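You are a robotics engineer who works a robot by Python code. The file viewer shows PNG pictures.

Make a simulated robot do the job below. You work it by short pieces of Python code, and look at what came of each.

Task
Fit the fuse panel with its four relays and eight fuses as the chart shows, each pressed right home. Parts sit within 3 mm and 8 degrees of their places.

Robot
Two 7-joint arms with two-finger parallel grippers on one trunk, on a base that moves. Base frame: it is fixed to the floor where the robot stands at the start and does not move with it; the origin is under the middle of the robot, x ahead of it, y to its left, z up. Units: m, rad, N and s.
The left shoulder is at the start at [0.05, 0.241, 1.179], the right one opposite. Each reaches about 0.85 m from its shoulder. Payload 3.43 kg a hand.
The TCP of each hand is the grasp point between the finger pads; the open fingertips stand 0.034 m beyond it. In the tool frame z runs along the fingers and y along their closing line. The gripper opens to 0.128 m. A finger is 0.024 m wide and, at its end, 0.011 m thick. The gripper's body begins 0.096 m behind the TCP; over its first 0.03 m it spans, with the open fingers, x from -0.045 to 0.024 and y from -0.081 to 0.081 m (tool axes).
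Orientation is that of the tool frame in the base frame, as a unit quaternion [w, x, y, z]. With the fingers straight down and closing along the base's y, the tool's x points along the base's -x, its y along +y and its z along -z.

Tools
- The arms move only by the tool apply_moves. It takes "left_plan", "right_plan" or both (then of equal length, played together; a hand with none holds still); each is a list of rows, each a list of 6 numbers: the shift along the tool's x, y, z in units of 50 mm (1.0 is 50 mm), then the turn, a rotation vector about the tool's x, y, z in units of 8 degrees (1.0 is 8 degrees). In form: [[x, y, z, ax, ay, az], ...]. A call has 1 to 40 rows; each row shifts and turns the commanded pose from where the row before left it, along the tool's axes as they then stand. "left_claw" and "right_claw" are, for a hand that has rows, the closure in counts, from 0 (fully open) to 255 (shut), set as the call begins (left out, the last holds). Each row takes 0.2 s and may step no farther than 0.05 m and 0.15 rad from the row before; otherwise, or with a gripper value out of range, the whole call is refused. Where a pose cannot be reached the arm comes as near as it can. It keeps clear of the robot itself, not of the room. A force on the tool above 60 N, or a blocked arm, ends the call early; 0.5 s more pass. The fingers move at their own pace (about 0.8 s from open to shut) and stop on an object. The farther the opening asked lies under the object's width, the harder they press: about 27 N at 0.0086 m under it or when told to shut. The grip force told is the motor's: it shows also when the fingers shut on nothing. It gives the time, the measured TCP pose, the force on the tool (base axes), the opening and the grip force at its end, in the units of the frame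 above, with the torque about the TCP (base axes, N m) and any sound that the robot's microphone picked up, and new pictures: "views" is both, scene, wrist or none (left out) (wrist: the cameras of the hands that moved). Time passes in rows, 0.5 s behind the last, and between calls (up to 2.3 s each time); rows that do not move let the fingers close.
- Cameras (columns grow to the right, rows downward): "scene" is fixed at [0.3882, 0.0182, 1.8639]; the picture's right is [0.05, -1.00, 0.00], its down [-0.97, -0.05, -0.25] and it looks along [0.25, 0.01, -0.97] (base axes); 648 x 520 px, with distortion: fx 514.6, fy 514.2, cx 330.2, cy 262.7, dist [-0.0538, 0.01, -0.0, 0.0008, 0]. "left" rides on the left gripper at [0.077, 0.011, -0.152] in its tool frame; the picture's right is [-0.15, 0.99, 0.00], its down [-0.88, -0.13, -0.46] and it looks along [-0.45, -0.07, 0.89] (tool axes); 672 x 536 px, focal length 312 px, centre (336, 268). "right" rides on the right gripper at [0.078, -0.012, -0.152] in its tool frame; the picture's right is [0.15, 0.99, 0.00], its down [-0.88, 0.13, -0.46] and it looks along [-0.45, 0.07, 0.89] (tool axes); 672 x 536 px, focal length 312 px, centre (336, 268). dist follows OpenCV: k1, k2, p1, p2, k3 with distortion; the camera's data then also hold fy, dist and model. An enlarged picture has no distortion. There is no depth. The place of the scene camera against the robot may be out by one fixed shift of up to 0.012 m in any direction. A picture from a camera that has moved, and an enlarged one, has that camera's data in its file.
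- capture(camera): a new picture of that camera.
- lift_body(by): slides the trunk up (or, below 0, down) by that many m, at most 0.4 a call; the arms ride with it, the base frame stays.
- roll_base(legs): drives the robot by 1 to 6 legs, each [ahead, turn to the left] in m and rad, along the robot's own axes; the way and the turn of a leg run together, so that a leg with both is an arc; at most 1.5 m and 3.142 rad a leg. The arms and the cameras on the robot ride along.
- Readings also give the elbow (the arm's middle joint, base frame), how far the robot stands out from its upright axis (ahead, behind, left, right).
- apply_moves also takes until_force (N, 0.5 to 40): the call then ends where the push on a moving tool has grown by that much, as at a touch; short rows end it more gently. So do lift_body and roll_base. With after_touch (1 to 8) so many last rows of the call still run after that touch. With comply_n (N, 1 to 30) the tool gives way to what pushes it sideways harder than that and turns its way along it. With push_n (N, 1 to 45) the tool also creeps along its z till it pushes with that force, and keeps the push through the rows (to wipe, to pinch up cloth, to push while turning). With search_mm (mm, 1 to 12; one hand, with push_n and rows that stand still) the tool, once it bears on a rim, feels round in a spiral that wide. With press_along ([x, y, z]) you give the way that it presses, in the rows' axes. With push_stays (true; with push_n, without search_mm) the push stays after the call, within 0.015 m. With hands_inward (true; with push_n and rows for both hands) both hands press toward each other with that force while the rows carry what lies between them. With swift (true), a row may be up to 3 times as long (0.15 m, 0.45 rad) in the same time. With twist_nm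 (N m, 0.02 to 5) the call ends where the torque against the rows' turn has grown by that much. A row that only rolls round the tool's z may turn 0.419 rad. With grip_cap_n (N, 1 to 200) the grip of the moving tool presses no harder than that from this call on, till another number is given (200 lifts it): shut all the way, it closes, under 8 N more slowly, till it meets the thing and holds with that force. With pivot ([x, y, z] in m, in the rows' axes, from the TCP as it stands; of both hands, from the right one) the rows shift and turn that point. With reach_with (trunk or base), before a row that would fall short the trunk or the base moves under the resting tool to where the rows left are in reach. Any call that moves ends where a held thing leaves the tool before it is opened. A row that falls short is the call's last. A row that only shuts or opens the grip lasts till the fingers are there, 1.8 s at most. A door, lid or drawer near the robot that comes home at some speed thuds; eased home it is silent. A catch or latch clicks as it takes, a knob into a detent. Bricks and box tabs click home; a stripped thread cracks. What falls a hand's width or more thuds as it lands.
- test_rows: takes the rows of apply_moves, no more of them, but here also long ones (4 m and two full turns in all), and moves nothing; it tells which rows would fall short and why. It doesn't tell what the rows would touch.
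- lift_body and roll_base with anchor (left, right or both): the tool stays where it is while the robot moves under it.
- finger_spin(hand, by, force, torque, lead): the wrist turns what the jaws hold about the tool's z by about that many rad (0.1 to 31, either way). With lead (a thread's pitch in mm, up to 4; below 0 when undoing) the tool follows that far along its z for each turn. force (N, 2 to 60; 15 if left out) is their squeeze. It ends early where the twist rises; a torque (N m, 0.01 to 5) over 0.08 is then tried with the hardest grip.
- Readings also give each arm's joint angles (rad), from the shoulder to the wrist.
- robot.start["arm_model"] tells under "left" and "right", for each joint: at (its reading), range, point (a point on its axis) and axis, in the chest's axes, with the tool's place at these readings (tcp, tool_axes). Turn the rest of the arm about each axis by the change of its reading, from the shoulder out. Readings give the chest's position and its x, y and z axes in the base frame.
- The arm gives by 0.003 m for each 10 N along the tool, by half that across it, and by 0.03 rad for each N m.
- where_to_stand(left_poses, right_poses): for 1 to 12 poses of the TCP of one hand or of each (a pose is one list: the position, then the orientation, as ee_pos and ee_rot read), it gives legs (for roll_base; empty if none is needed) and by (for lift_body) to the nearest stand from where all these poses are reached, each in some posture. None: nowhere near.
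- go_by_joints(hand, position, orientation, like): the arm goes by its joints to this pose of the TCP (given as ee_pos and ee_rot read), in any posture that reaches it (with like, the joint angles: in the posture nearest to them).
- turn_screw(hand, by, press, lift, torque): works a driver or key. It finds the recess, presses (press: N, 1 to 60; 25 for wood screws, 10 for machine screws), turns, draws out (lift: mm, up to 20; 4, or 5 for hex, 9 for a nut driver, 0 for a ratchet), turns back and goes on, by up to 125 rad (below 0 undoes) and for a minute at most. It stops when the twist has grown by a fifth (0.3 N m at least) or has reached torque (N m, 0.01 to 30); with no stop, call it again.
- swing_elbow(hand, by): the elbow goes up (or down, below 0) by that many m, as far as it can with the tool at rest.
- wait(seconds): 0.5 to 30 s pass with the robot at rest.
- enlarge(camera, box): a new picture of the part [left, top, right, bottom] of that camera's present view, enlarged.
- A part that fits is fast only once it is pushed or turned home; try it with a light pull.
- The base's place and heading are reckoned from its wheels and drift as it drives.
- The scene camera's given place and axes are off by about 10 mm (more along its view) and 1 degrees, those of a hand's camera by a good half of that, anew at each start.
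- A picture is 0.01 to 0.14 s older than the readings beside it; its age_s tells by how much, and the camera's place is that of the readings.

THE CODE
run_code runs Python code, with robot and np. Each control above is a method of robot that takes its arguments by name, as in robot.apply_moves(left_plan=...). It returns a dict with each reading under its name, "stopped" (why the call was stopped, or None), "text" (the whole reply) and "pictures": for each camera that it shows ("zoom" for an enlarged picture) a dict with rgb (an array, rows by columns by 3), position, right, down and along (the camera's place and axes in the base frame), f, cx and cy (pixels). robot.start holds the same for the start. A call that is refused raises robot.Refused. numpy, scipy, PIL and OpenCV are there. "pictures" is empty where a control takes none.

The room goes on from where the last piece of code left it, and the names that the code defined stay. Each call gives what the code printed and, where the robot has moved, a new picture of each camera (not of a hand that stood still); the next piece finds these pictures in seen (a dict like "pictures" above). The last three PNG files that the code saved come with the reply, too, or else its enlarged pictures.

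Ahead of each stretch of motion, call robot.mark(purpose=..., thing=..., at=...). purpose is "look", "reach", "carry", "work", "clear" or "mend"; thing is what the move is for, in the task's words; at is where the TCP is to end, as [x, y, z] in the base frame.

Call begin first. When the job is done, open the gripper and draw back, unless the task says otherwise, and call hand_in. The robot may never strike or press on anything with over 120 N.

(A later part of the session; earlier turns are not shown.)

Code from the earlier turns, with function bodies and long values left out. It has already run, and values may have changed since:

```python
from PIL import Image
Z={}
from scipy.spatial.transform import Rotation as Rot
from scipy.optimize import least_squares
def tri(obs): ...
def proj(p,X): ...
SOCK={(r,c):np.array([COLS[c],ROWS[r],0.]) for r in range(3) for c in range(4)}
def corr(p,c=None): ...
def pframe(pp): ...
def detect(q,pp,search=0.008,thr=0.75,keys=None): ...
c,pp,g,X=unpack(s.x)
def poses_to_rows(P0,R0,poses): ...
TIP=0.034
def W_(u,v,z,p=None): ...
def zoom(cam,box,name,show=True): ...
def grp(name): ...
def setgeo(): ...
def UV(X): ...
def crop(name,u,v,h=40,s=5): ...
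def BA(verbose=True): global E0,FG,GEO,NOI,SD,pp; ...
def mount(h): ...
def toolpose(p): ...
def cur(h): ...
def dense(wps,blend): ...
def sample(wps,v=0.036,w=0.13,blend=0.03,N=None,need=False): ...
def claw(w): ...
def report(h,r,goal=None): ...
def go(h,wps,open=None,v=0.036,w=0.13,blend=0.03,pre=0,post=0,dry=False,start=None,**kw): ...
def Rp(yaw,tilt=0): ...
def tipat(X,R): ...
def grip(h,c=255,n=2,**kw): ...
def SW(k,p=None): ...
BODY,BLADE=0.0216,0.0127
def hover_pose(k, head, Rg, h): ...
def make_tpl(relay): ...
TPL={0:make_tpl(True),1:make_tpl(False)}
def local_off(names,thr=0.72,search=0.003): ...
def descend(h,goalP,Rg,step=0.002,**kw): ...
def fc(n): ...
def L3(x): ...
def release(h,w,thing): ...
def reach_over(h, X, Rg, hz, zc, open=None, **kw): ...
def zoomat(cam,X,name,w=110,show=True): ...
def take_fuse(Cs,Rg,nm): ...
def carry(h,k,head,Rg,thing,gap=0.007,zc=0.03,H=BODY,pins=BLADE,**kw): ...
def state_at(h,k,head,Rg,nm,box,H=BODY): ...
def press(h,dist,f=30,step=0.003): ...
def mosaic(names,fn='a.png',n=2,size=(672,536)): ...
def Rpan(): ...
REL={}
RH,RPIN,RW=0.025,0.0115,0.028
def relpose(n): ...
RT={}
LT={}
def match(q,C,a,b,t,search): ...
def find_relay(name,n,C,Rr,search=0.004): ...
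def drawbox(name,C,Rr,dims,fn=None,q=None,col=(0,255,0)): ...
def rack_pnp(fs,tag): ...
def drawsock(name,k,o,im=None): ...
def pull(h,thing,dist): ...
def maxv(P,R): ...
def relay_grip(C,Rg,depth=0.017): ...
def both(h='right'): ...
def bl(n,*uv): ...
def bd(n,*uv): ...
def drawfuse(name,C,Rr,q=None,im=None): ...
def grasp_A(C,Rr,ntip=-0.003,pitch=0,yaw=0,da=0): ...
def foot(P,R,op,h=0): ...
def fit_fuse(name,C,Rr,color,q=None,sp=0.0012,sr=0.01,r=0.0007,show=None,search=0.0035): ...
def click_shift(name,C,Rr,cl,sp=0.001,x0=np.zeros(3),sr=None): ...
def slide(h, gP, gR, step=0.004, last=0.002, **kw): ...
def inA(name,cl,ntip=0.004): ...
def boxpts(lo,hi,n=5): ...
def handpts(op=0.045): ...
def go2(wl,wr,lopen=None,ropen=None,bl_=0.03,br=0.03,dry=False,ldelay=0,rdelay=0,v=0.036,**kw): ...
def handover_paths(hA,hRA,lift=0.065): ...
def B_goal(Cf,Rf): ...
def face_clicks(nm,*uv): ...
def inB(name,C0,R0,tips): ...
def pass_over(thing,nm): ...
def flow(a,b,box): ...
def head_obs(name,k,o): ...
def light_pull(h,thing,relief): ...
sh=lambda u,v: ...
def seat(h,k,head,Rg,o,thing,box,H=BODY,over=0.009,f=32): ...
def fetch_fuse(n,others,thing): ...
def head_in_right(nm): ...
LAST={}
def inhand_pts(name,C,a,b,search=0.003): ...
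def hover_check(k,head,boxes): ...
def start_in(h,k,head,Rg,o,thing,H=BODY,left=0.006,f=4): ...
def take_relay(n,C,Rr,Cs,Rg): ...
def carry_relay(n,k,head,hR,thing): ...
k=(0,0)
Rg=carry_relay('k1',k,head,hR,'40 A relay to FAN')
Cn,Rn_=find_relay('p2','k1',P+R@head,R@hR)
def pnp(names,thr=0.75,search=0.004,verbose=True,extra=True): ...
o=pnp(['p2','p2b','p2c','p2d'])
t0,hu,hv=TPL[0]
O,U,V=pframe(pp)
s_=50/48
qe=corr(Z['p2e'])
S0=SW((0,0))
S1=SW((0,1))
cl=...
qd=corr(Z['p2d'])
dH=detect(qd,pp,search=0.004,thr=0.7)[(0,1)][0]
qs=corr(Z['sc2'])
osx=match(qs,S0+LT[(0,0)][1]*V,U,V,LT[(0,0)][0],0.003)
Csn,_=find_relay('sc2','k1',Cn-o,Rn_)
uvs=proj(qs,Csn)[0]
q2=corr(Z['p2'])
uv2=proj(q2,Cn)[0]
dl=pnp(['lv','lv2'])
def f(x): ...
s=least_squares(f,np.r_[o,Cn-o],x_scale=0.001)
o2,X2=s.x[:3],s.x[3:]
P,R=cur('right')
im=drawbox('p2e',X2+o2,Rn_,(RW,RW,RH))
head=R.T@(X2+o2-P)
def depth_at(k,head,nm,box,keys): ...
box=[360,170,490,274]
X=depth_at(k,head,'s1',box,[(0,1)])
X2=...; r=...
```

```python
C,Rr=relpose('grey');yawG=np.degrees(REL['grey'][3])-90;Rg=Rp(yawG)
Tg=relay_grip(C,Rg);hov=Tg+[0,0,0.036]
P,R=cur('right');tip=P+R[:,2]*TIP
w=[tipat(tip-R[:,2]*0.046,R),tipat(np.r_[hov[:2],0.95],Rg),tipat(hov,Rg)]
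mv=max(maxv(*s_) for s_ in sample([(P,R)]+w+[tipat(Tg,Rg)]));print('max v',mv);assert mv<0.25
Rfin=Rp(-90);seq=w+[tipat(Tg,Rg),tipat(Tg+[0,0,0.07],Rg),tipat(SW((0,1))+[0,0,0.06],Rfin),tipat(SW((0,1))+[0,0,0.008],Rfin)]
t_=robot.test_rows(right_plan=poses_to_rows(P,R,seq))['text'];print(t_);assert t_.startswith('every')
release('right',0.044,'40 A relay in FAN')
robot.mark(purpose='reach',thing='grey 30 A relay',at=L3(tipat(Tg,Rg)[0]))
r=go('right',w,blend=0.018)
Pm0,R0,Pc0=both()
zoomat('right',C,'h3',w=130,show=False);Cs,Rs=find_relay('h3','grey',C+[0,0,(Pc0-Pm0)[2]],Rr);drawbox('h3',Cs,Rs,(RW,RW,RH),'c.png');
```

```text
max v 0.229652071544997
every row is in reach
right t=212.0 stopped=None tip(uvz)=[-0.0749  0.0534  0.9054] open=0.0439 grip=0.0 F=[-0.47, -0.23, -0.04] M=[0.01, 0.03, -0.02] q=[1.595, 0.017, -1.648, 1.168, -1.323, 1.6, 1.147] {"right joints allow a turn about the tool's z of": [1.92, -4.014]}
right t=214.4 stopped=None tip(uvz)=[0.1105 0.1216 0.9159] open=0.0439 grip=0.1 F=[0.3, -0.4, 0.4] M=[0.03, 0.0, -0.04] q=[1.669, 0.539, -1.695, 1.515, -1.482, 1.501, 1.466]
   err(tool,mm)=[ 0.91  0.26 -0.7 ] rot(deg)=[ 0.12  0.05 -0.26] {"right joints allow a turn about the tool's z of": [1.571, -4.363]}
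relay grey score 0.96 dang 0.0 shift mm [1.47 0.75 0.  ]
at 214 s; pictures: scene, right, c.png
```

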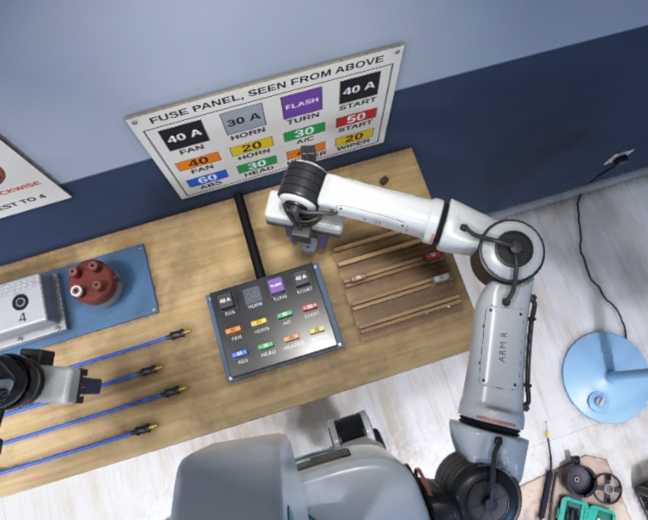

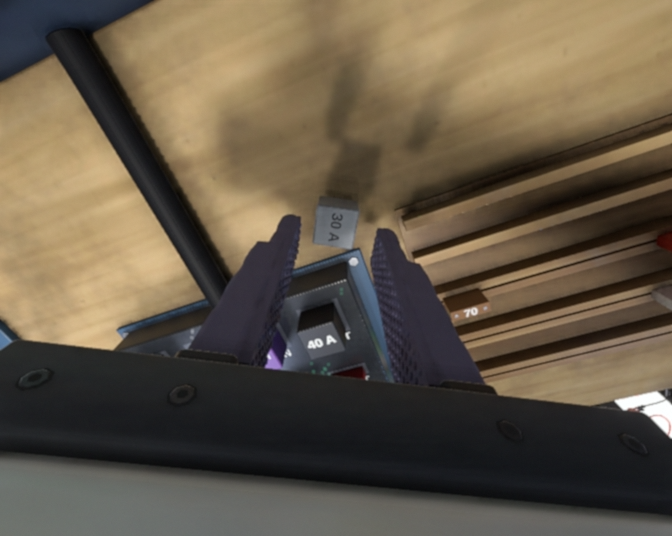

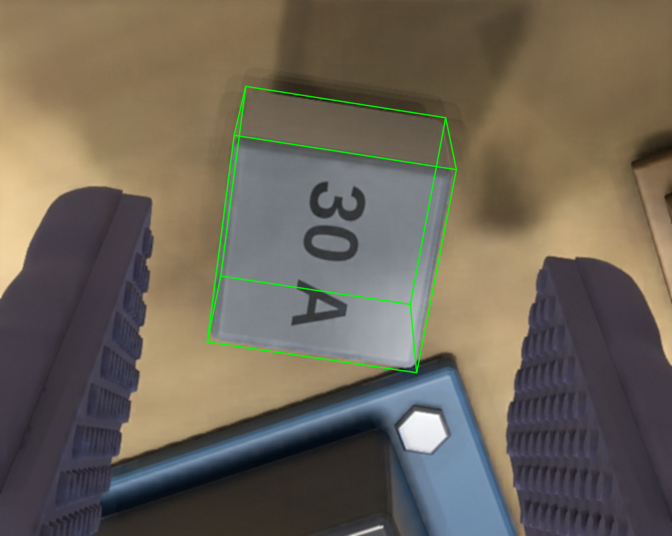

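```python
head,hR=take_relay('grey',C,Rr,Cs,Rg)
k=(0,1);PART=[(0,1)];INST={'k2':(0,3),'fl':(0,2),'k1':(0,0)}
Rg=carry_relay('grey',k,head,hR,'grey 30 A relay to HORN')
zoom('right',[275,180,405,289],'p2',False)
zoom('right',[110,70,440,340],'p2b');zoom('right',[200,100,400,260],'p2c',False);zoom('right',[305,185,375,241],'p2e',False);o=pnp(['p2','p2b','p2c','p2e'])
P,R=cur('right');Cn,Rn_=find_relay('p2','grey',P+R@head,R@hR);print(UV(Cn-o),SOCK[k])
im=drawbox('p2e',Cn,Rn_,(RW,RW,RH));Image.fromarray(drawsock('p2e',k,o,im)).save('b.png')
zoom('left',[125,310,225,390],'lv',False);ol=pnp(['lv'])
im=drawbox('lv',Cn-o+ol,Rn_,(RW,RW,RH));Image.fromarray(drawsock('lv',k,ol,im)).save('c.png')
```

```text
right t=215.5 stopped=None tip(uvz)=[0.1096 0.1216 0.8788] open=0.0439 grip=0.0 F=[0.7, -0.8, -0.7] M=[0.0, 0.01, 0.0] q=[1.606, 0.529, -1.721, 1.501, -1.531, 1.44, 1.466]
   err(tool,mm)=[-0.84  0.26  0.77] rot(deg)=[ 0.01  0.   -0.2 ] {"right joints allow a turn about the tool's z of": [1.571, -4.363]}
right t=216.5 stopped=None tip(uvz)=[0.1092 0.1228 0.8779] open=0.0271 grip=27.2 F=[0.22, -0.08, 0.33] M=[0.0, -0.02, 0.04] q=[1.607, 0.52, -1.723, 1.491, -1.531, 1.447, 1.473] {"right joints allow a turn about the tool's z of": [1.571, -4.363]}
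relay grey score 0.93 dang -1.0 shift mm [1.78 0.2  0.  ]
head [0.0002 0.     0.0164] hover-based [-0.     -0.0001  0.017 ]
max v 0.23225051726631685
right t=221.4 stopped=None tip(uvz)=[-0.0244  0.0524  0.9235] open=0.0271 grip=27.1 F=[0.7, -0.8, -0.5] M=[0.03, 0.05, -0.03] q=[1.627, 0.265, -1.607, 1.607, -1.522, 1.539, -0.253]
   err(tool,mm)=[-0.51 -1.47 -2.09] rot(deg)=[ 0.27  0.25 -0.39] {"right joints allow a turn about the tool's z of": [3.316, -2.618]}
panel shift uvz mm [-0.82  0.15 -0.37] rot deg [-0.04  0.    0.1 ] n 4 7 rms/sigma 0.46
relay grey score 0.69 dang 0.5 shift mm [ 0.04 -0.01 -0.  ]
[-0.0236  0.0522  0.9415] [-0.025   0.0539  0.    ]
panel shift uvz mm [-0.15 -1.2  -0.26] rot deg [-0.    0.02 -0.05] n 0 3 rms/sigma 0.06
at 221 s; pictures: scene, right, p2b.png, b.png, c.png
```

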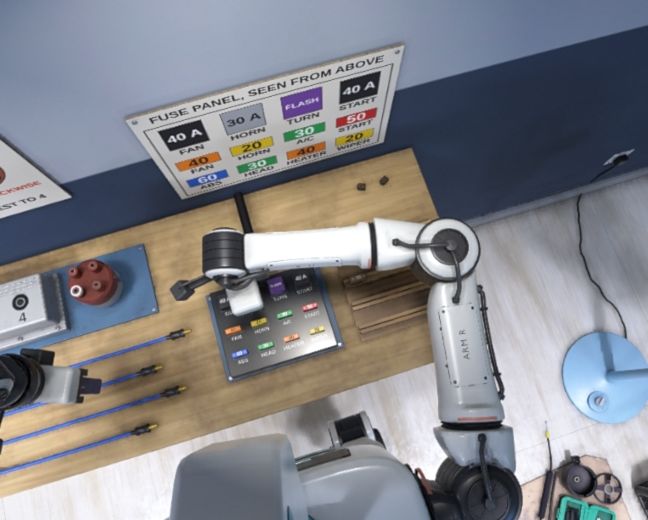

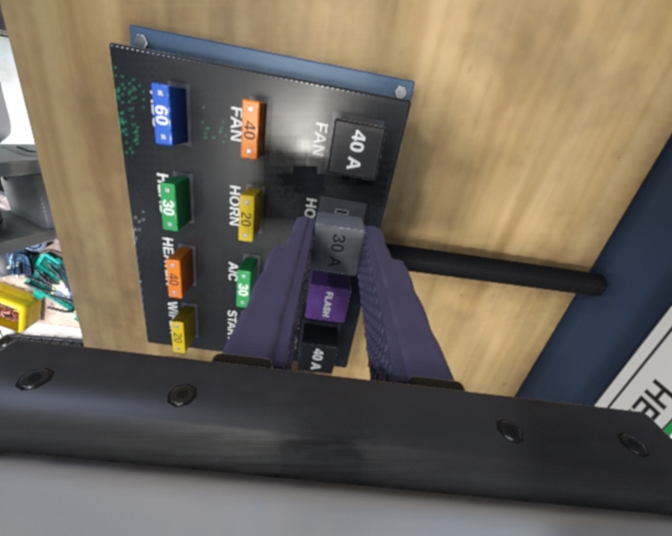

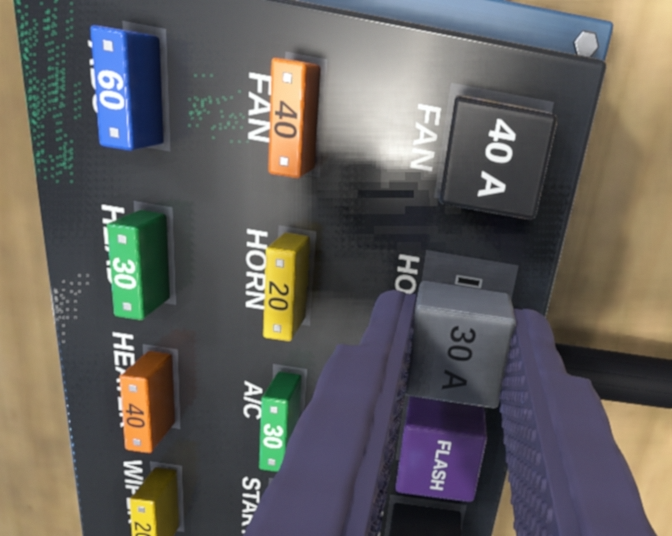

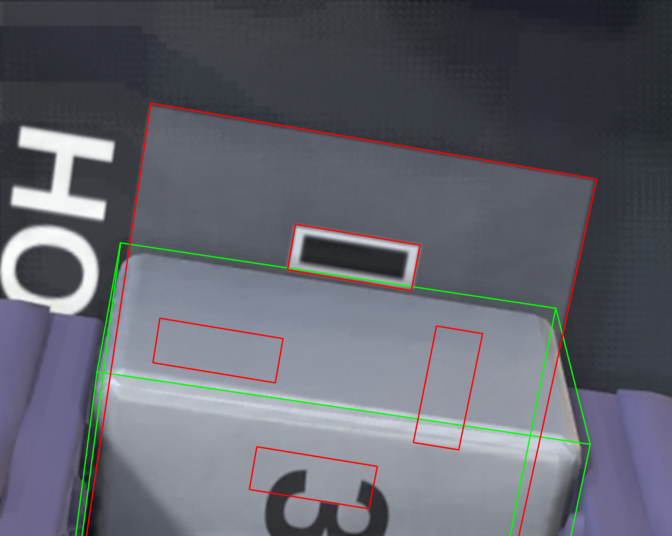

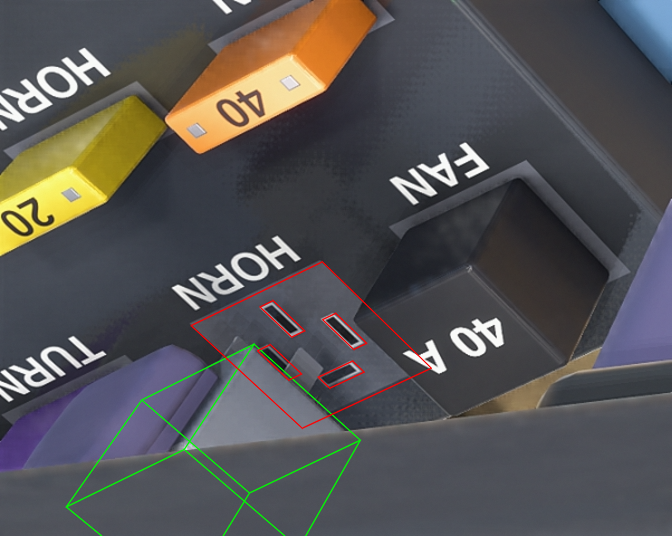

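```python
print('tool yaw off',np.degrees(Rot.from_matrix(Rp(-90).T@R).as_rotvec()),'relay in tool',np.degrees(Rot.from_matrix((Rp(-90).T@Rpan()).T@hR).as_rotvec()))
zoom('left',[140,338,200,386],'lv2',False);dl=pnp(['lv','lv2'])
Rrel=R@Rp(-90).T@Rpan()
q=corr(Z['lv2']);im=drawbox('lv2',Cn-o+dl,Rrel,(RW,RW,RH));q=dict(q)
for c_,d_ in(((-0.00833,0),(0.0008,0.0063)),((0,-0.00833),(0.0008,0.0063))):
    q['rgb']=im;im=drawbox('lv2',Cn-o+dl+Rrel@[c_[0],c_[1],-RH],Rrel,(d_[0],d_[1],RPIN),q=q,col=(255,255,0))
mosaic([Z['lv2']['rgb'],im])
```

```text
tool yaw off [-0.2337  0.3438 -1.1398] relay in tool [-0.5009 -0.1009 -0.7511]
panel shift uvz mm [-0.12 -1.2  -0.28] rot deg [ 0.    0.02 -0.05] n 0 4 rms/sigma 0.07
at 221 s; pictures: a.png
```

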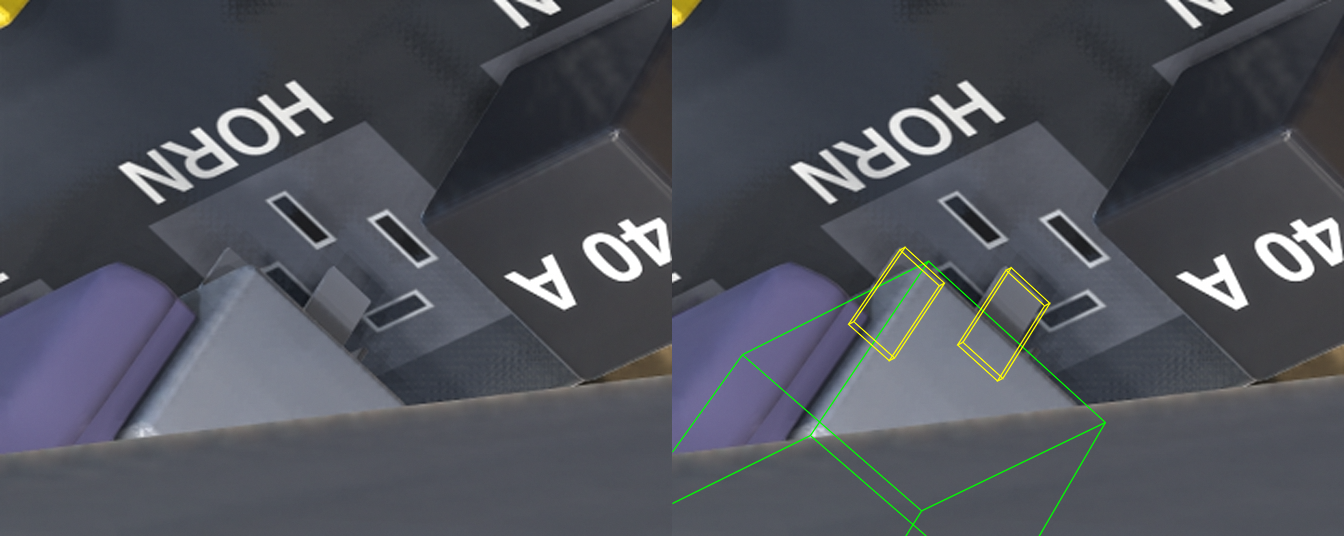

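```python
Rg=Rp(-90);PART=[]
box=[130,70,450,326]
r=start_in('right',k,head,Rg,o,'press the 30 A relay home in HORN',H=RH,left=0.007)
X=state_at('right',k,head,Rg,'s1',box,H=RH)
if X[2]<0.0102:
    slack=0 if r['stopped'] else max(0,X[2]-0.007)
    r=press('right',X[2]+0.0115-slack,f=35);X1=state_at('right',k,head,Rg,'s2',box,H=RH)
    if r.get('heard')=='snap' and not r['stopped']:
        r=light_pull('right','30 A relay in HORN',0.0115+X1[2]);X2=state_at('right',k,head,Rg,'s3',box,H=RH)
zoom('right',[275,180,405,289],'p3');zoom('left',[125,310,225,390],'lv3');
```

```text
right t=222.8 stopped=None tip(uvz)=[-0.0256  0.0555  0.9124] open=0.0271 grip=27.4 F=[-0.5, -0.9, 2.7] M=[-0.01, 0.03, 0.06] q=[1.609, 0.257, -1.621, 1.595, -1.539, 1.524, -0.239] {"right joints allow a turn about the tool's z of": [3.142, -2.618]}
panel shift uvz mm [-0.49  1.78 -0.09] rot deg [-0.02 -0.01  0.03] n 0 3 rms/sigma 0.36
head minus home (u,v,z) mm [-0.2  -0.31  8.53]
right t=224.4 stopped=None tip(uvz)=[-0.0258  0.0538  0.904 ] open=0.0271 grip=26.7 F=[0.1, -3.4, 22.7] M=[-0.26, 0.13, -0.01] q=[1.593, 0.253, -1.63, 1.588, -1.553, 1.511, -0.241] {"right joints allow a turn about the tool's z of": [3.142, -2.618], 'heard': 'snap'}
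panel shift uvz mm [-0.82  0.1   0.09] rot deg [-0.01 -0.    0.01] n 0 2 rms/sigma 0.23
head minus home (u,v,z) mm [-0.12 -0.25  0.04]
after relief -0.16
right t=226.8 stopped=stopped in row 3 (right hand): the force on the tool changed by as much as was asked; the commanded pose now lies on the row's line, as far along as the tool got tip(uvz)=[-0.0257  0.0551  0.9036] open=0.027 grip=26.3 F=[0.9, -0.8, -0.2] M=[-0.02, 0.05, 0.0] q=[1.595, 0.255, -1.63, 1.592, -1.552, 1.513, -0.237] {"right joints allow a turn about the tool's z of": [3.142, -2.618], 'stopped in row 3 (right hand)': "the force on the tool changed by as much as was asked; the commanded pose now lies on the row's line, as far along as the tool got"}
panel shift uvz mm [-0.75  1.35 -0.3 ] rot deg [-0.01 -0.    0.01] n 0 2 rms/sigma 0.22
head minus home (u,v,z) mm [-0.15 -0.19  0.02]
at 227 s; pictures: scene, right, p3.png, lv3.png
```

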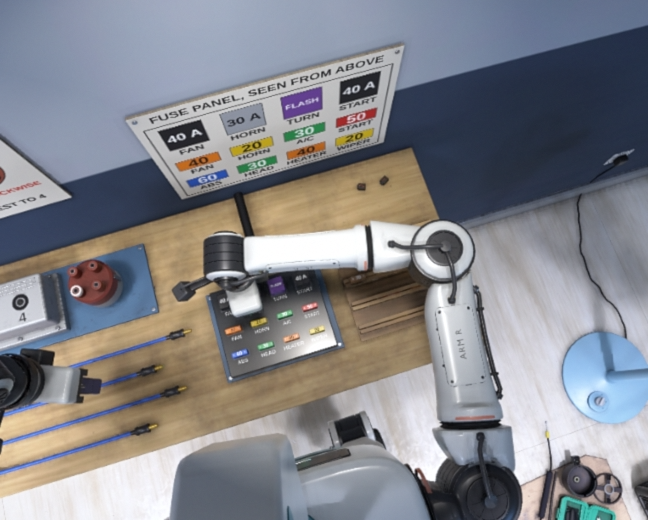

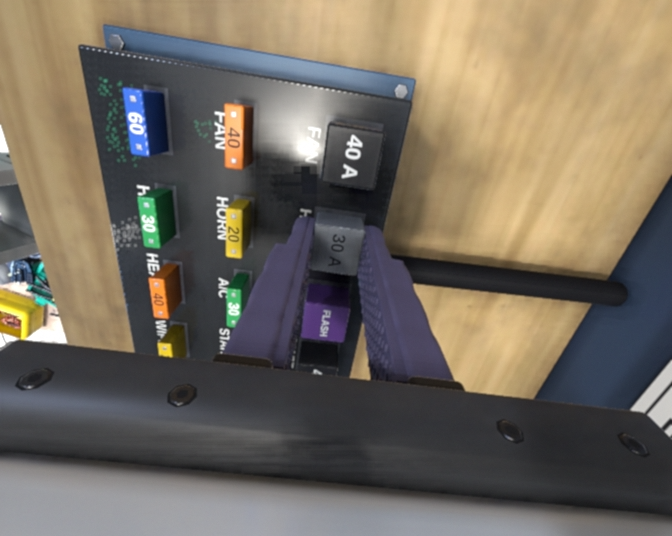

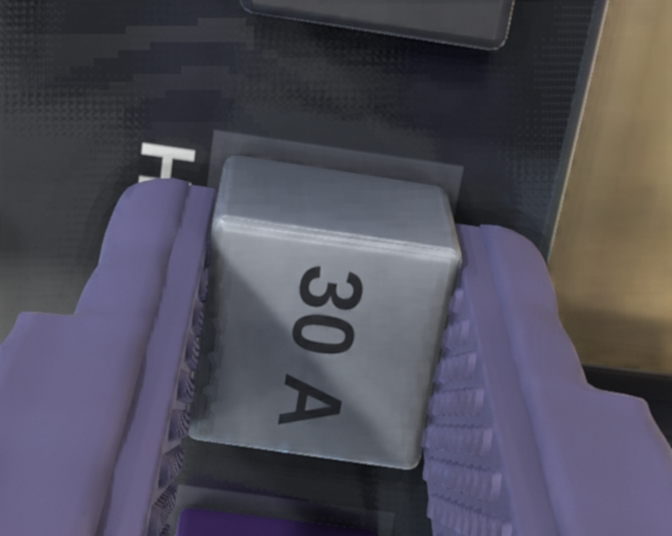

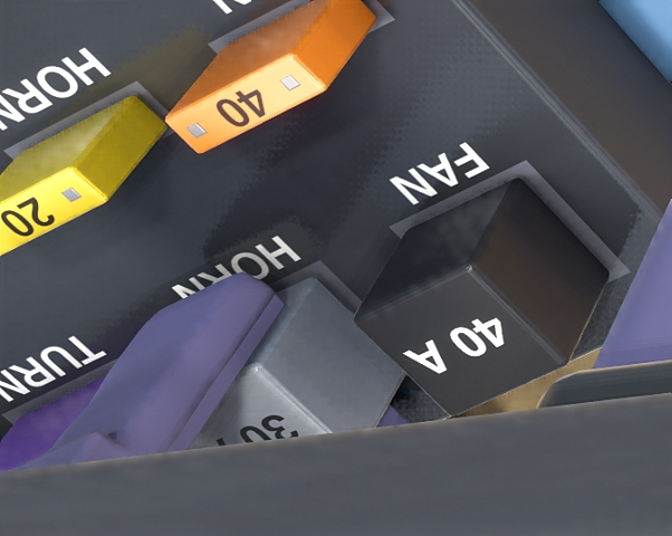

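```python
release('right',0.046,'30 A relay in HORN')
P,R=cur('right');end=tipat(W_(0.16,-0.03,1.06),Rp(-90))
w=[(P+[0,0,0.07],R),end]
robot.mark(purpose='clear',thing='finished fuse panel',at=L3(end[0]))
r=go('right',w,blend=0.035)
zoom('scene',[195,245,360,390],'fin_s');zoom('left',[0,225,250,425],'fin_l');zoom('scene',[290,150,480,350],'fin_parts')
```

```text
right t=227.5 stopped=None tip(uvz)=[-0.0259  0.0552  0.9038] open=0.046 grip=0.0 F=[0.09, -0.28, -0.25] M=[0.01, -0.02, -0.01] q=[1.595, 0.255, -1.63, 1.592, -1.552, 1.513, -0.237] {"right joints allow a turn about the tool's z of": [3.142, -2.618]}
right t=230.0 stopped=None tip(uvz)=[ 0.159  -0.0315  1.06  ] open=0.046 grip=0.1 F=[0.2, -0.8, -0.1] M=[0.0, 0.01, -0.03] q=[1.854, 0.881, -1.382, 2.077, -1.21, 1.826, -0.314]
   err(tool,mm)=[ 0.79 -1.66  0.02] rot(deg)=[-0.25  0.28  0.16] {"right joints allow a turn about the tool's z of": [3.491, -2.618]}
at 230 s; pictures: scene, right, fin_s.png, fin_l.png, fin_parts.png
```

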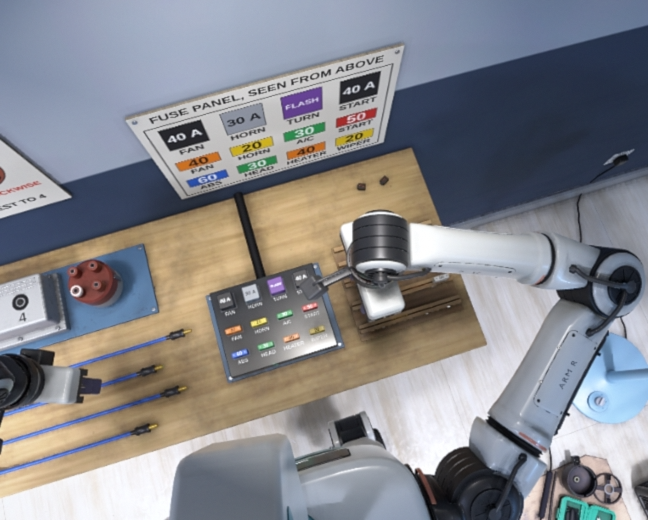

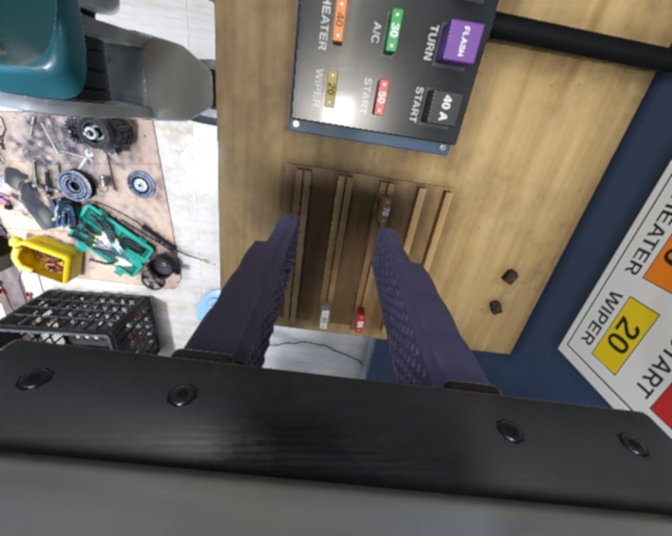

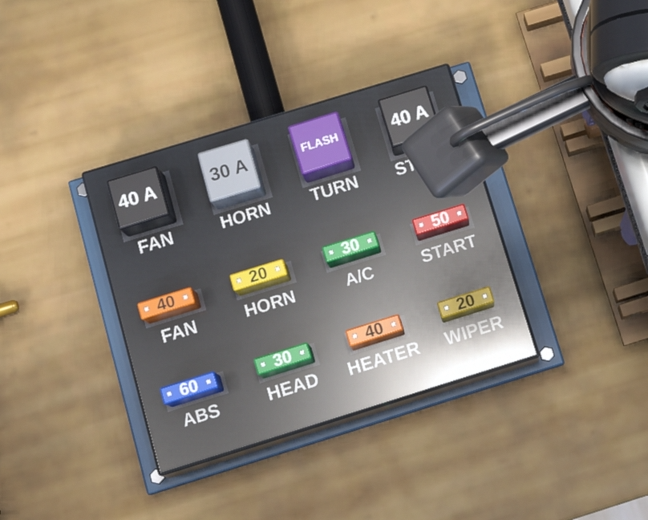

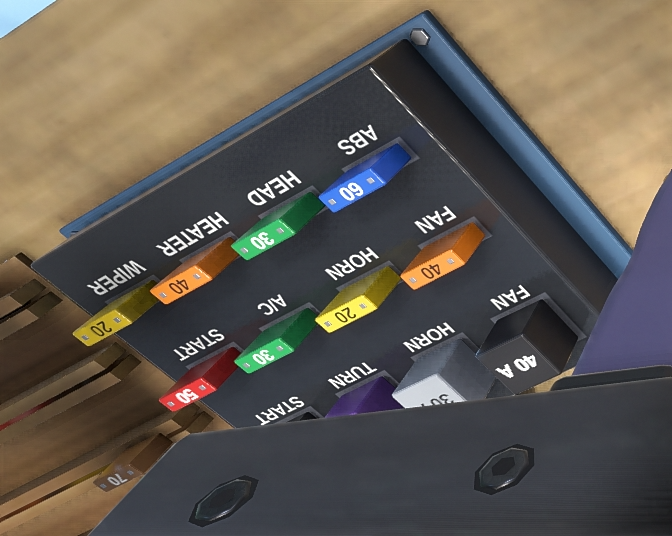

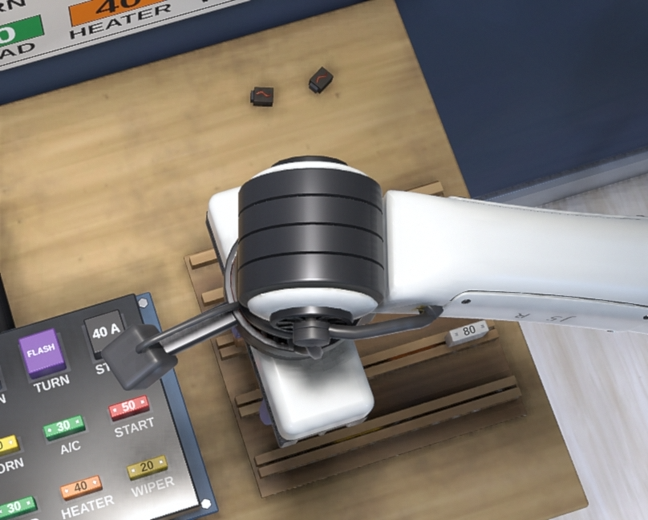

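```python
import io,contextlib
INST={};ol=pnp(['fin_l']);zoom('right',[290,0,500,160],'fin_r',False);orr=pnp(['fin_r']);os_=np.zeros(3)
names={(1,0):'FAN 40',(1,1):'HORN 20',(1,2):'A/C 30',(1,3):'START 50',(2,0):'ABS 60',(2,1):'HEAD 30',(2,2):'HEATER 40',(2,3):'WIPER 20'}
for k_,nm in names.items():
    obs=[];angs=[]
    with contextlib.redirect_stdout(io.StringIO()):
        for cam,o_,wd in(('scene',os_,60),('left',ol,90)):
            zoomat(cam,SW(k_)+[0,0,BODY],'t_'+cam,wd,False);obs.append(head_obs('t_'+cam,k_,o_));angs.append((round(LAST['score'],2),round(LAST['ang'],1)))
    X_,e_=tri(obs);print(nm,'du,dv,dz mm',((UV(X_)-np.r_[SOCK[k_][:2],pp[2]+BODY])*1e3).round(2),angs,round(max(e_)*1e3,2))
O,U,V=pframe(pp)
for n,k_ in(('k1',(0,0)),('grey',(0,1)),('fl',(0,2)),('k2',(0,3))):
    obs=[];C=SW(k_)+[0,0,RH];t=RT[n][100:220,35:285].astype(np.float32).mean(2)
    for cam,o_,wd in(('scene',os_,60),('left',ol,90),('right',orr,90)):
        try: zoomat(cam,C,'t_'+cam,wd,False)
        except Exception: continue
        q=corr(Z['t_'+cam]);m=match(q,C+o_,U,V,t,0.003)
        if m and m[0]>0.7:
            u_,v_=proj(q,C+o_+m[1]*U+m[2]*V)[0];q=dict(q);q['position']=q['position']-o_;obs.append((q,u_,v_));print('  ',n,cam,round(m[0],2),round(m[1]*1e3,2),round(m[2]*1e3,2))
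    if len(obs)>1: X_,e_=tri(obs);print(n,'du,dv,dz mm',((UV(X_)-np.r_[SOCK[k_][:2],pp[2]+RH])*1e3).round(2))
zoom('left',[125,310,225,390],'lv',False)
im=drawbox('lv',SW((0,1))+[0,0,RH]+ol,Rpan(),(RW,RW,RH));Image.fromarray(im).save('a.png')
zoom('right',[300,170,440,350],'spares')
```

```text
panel shift uvz mm [-0.39 -1.25 -0.13] rot deg [ 0.01 -0.01 -0.06] n 0 12 rms/sigma 0.07
panel shift uvz mm [-1.02  0.46 -0.06] rot deg [ 0.02  0.01 -0.08] n 0 4 rms/sigma 0.15
FAN 40 du,dv,dz mm [-0.11 -0.14 -0.01] [(1.0, np.float64(-0.0)), (0.99, np.float64(-0.1))] 0.3
HORN 20 du,dv,dz mm [-0.12 -0.15  0.04] [(0.99, np.float64(-0.0)), (0.99, np.float64(-0.0))] 0.32
A/C 30 du,dv,dz mm [ 0.22 -0.11  0.03] [(0.99, np.float64(-0.0)), (0.99, np.float64(-0.0))] 0.34
START 50 du,dv,dz mm [-0.19 -0.22 -0.  ] [(1.0, np.float64(-0.0)), (0.99, np.float64(-0.0))] 0.35
ABS 60 du,dv,dz mm [ 0.17 -0.05 -0.01] [(0.99, np.float64(0.0)), (0.99, np.float64(-0.0))] 0.31
HEAD 30 du,dv,dz mm [ 0.43 -0.06  0.04] [(0.99, np.float64(-0.0)), (0.99, np.float64(-0.1))] 0.29
HEATER 40 du,dv,dz mm [-0.05 -0.12 -0.06] [(0.99, np.float64(-0.0)), (0.96, np.float64(-0.1))] 0.31
WIPER 20 du,dv,dz mm [-0.1  -0.25 -0.12] [(0.99, np.float64(-0.0)), (0.98, np.float64(-0.0))] 0.35
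   k1 scene 1.0 -0.18 0.2
   k1 left 0.98 0.12 -0.21
k1 du,dv,dz mm [-0.08 -0.08  0.21]
   grey scene 0.99 -0.2 0.22
   fl scene 0.99 -0.06 0.27
   fl right 0.98 -0.12 0.09
fl du,dv,dz mm [-0.09  0.17  0.05]
   k2 scene 0.99 -0.26 0.08
   k2 right 0.99 -0.42 -0.13
k2 du,dv,dz mm [-0.35  0.03 -0.22]
at 230 s; pictures: a.png, spares.png
```

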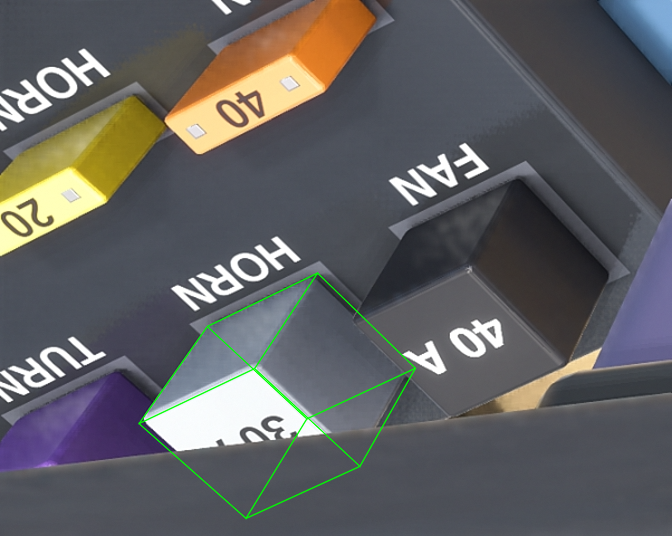

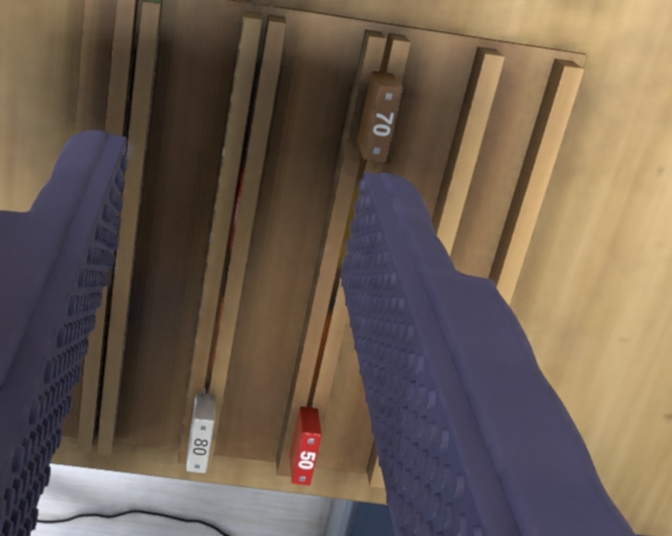

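Request:
hand_in()

```text
Handed in.
```

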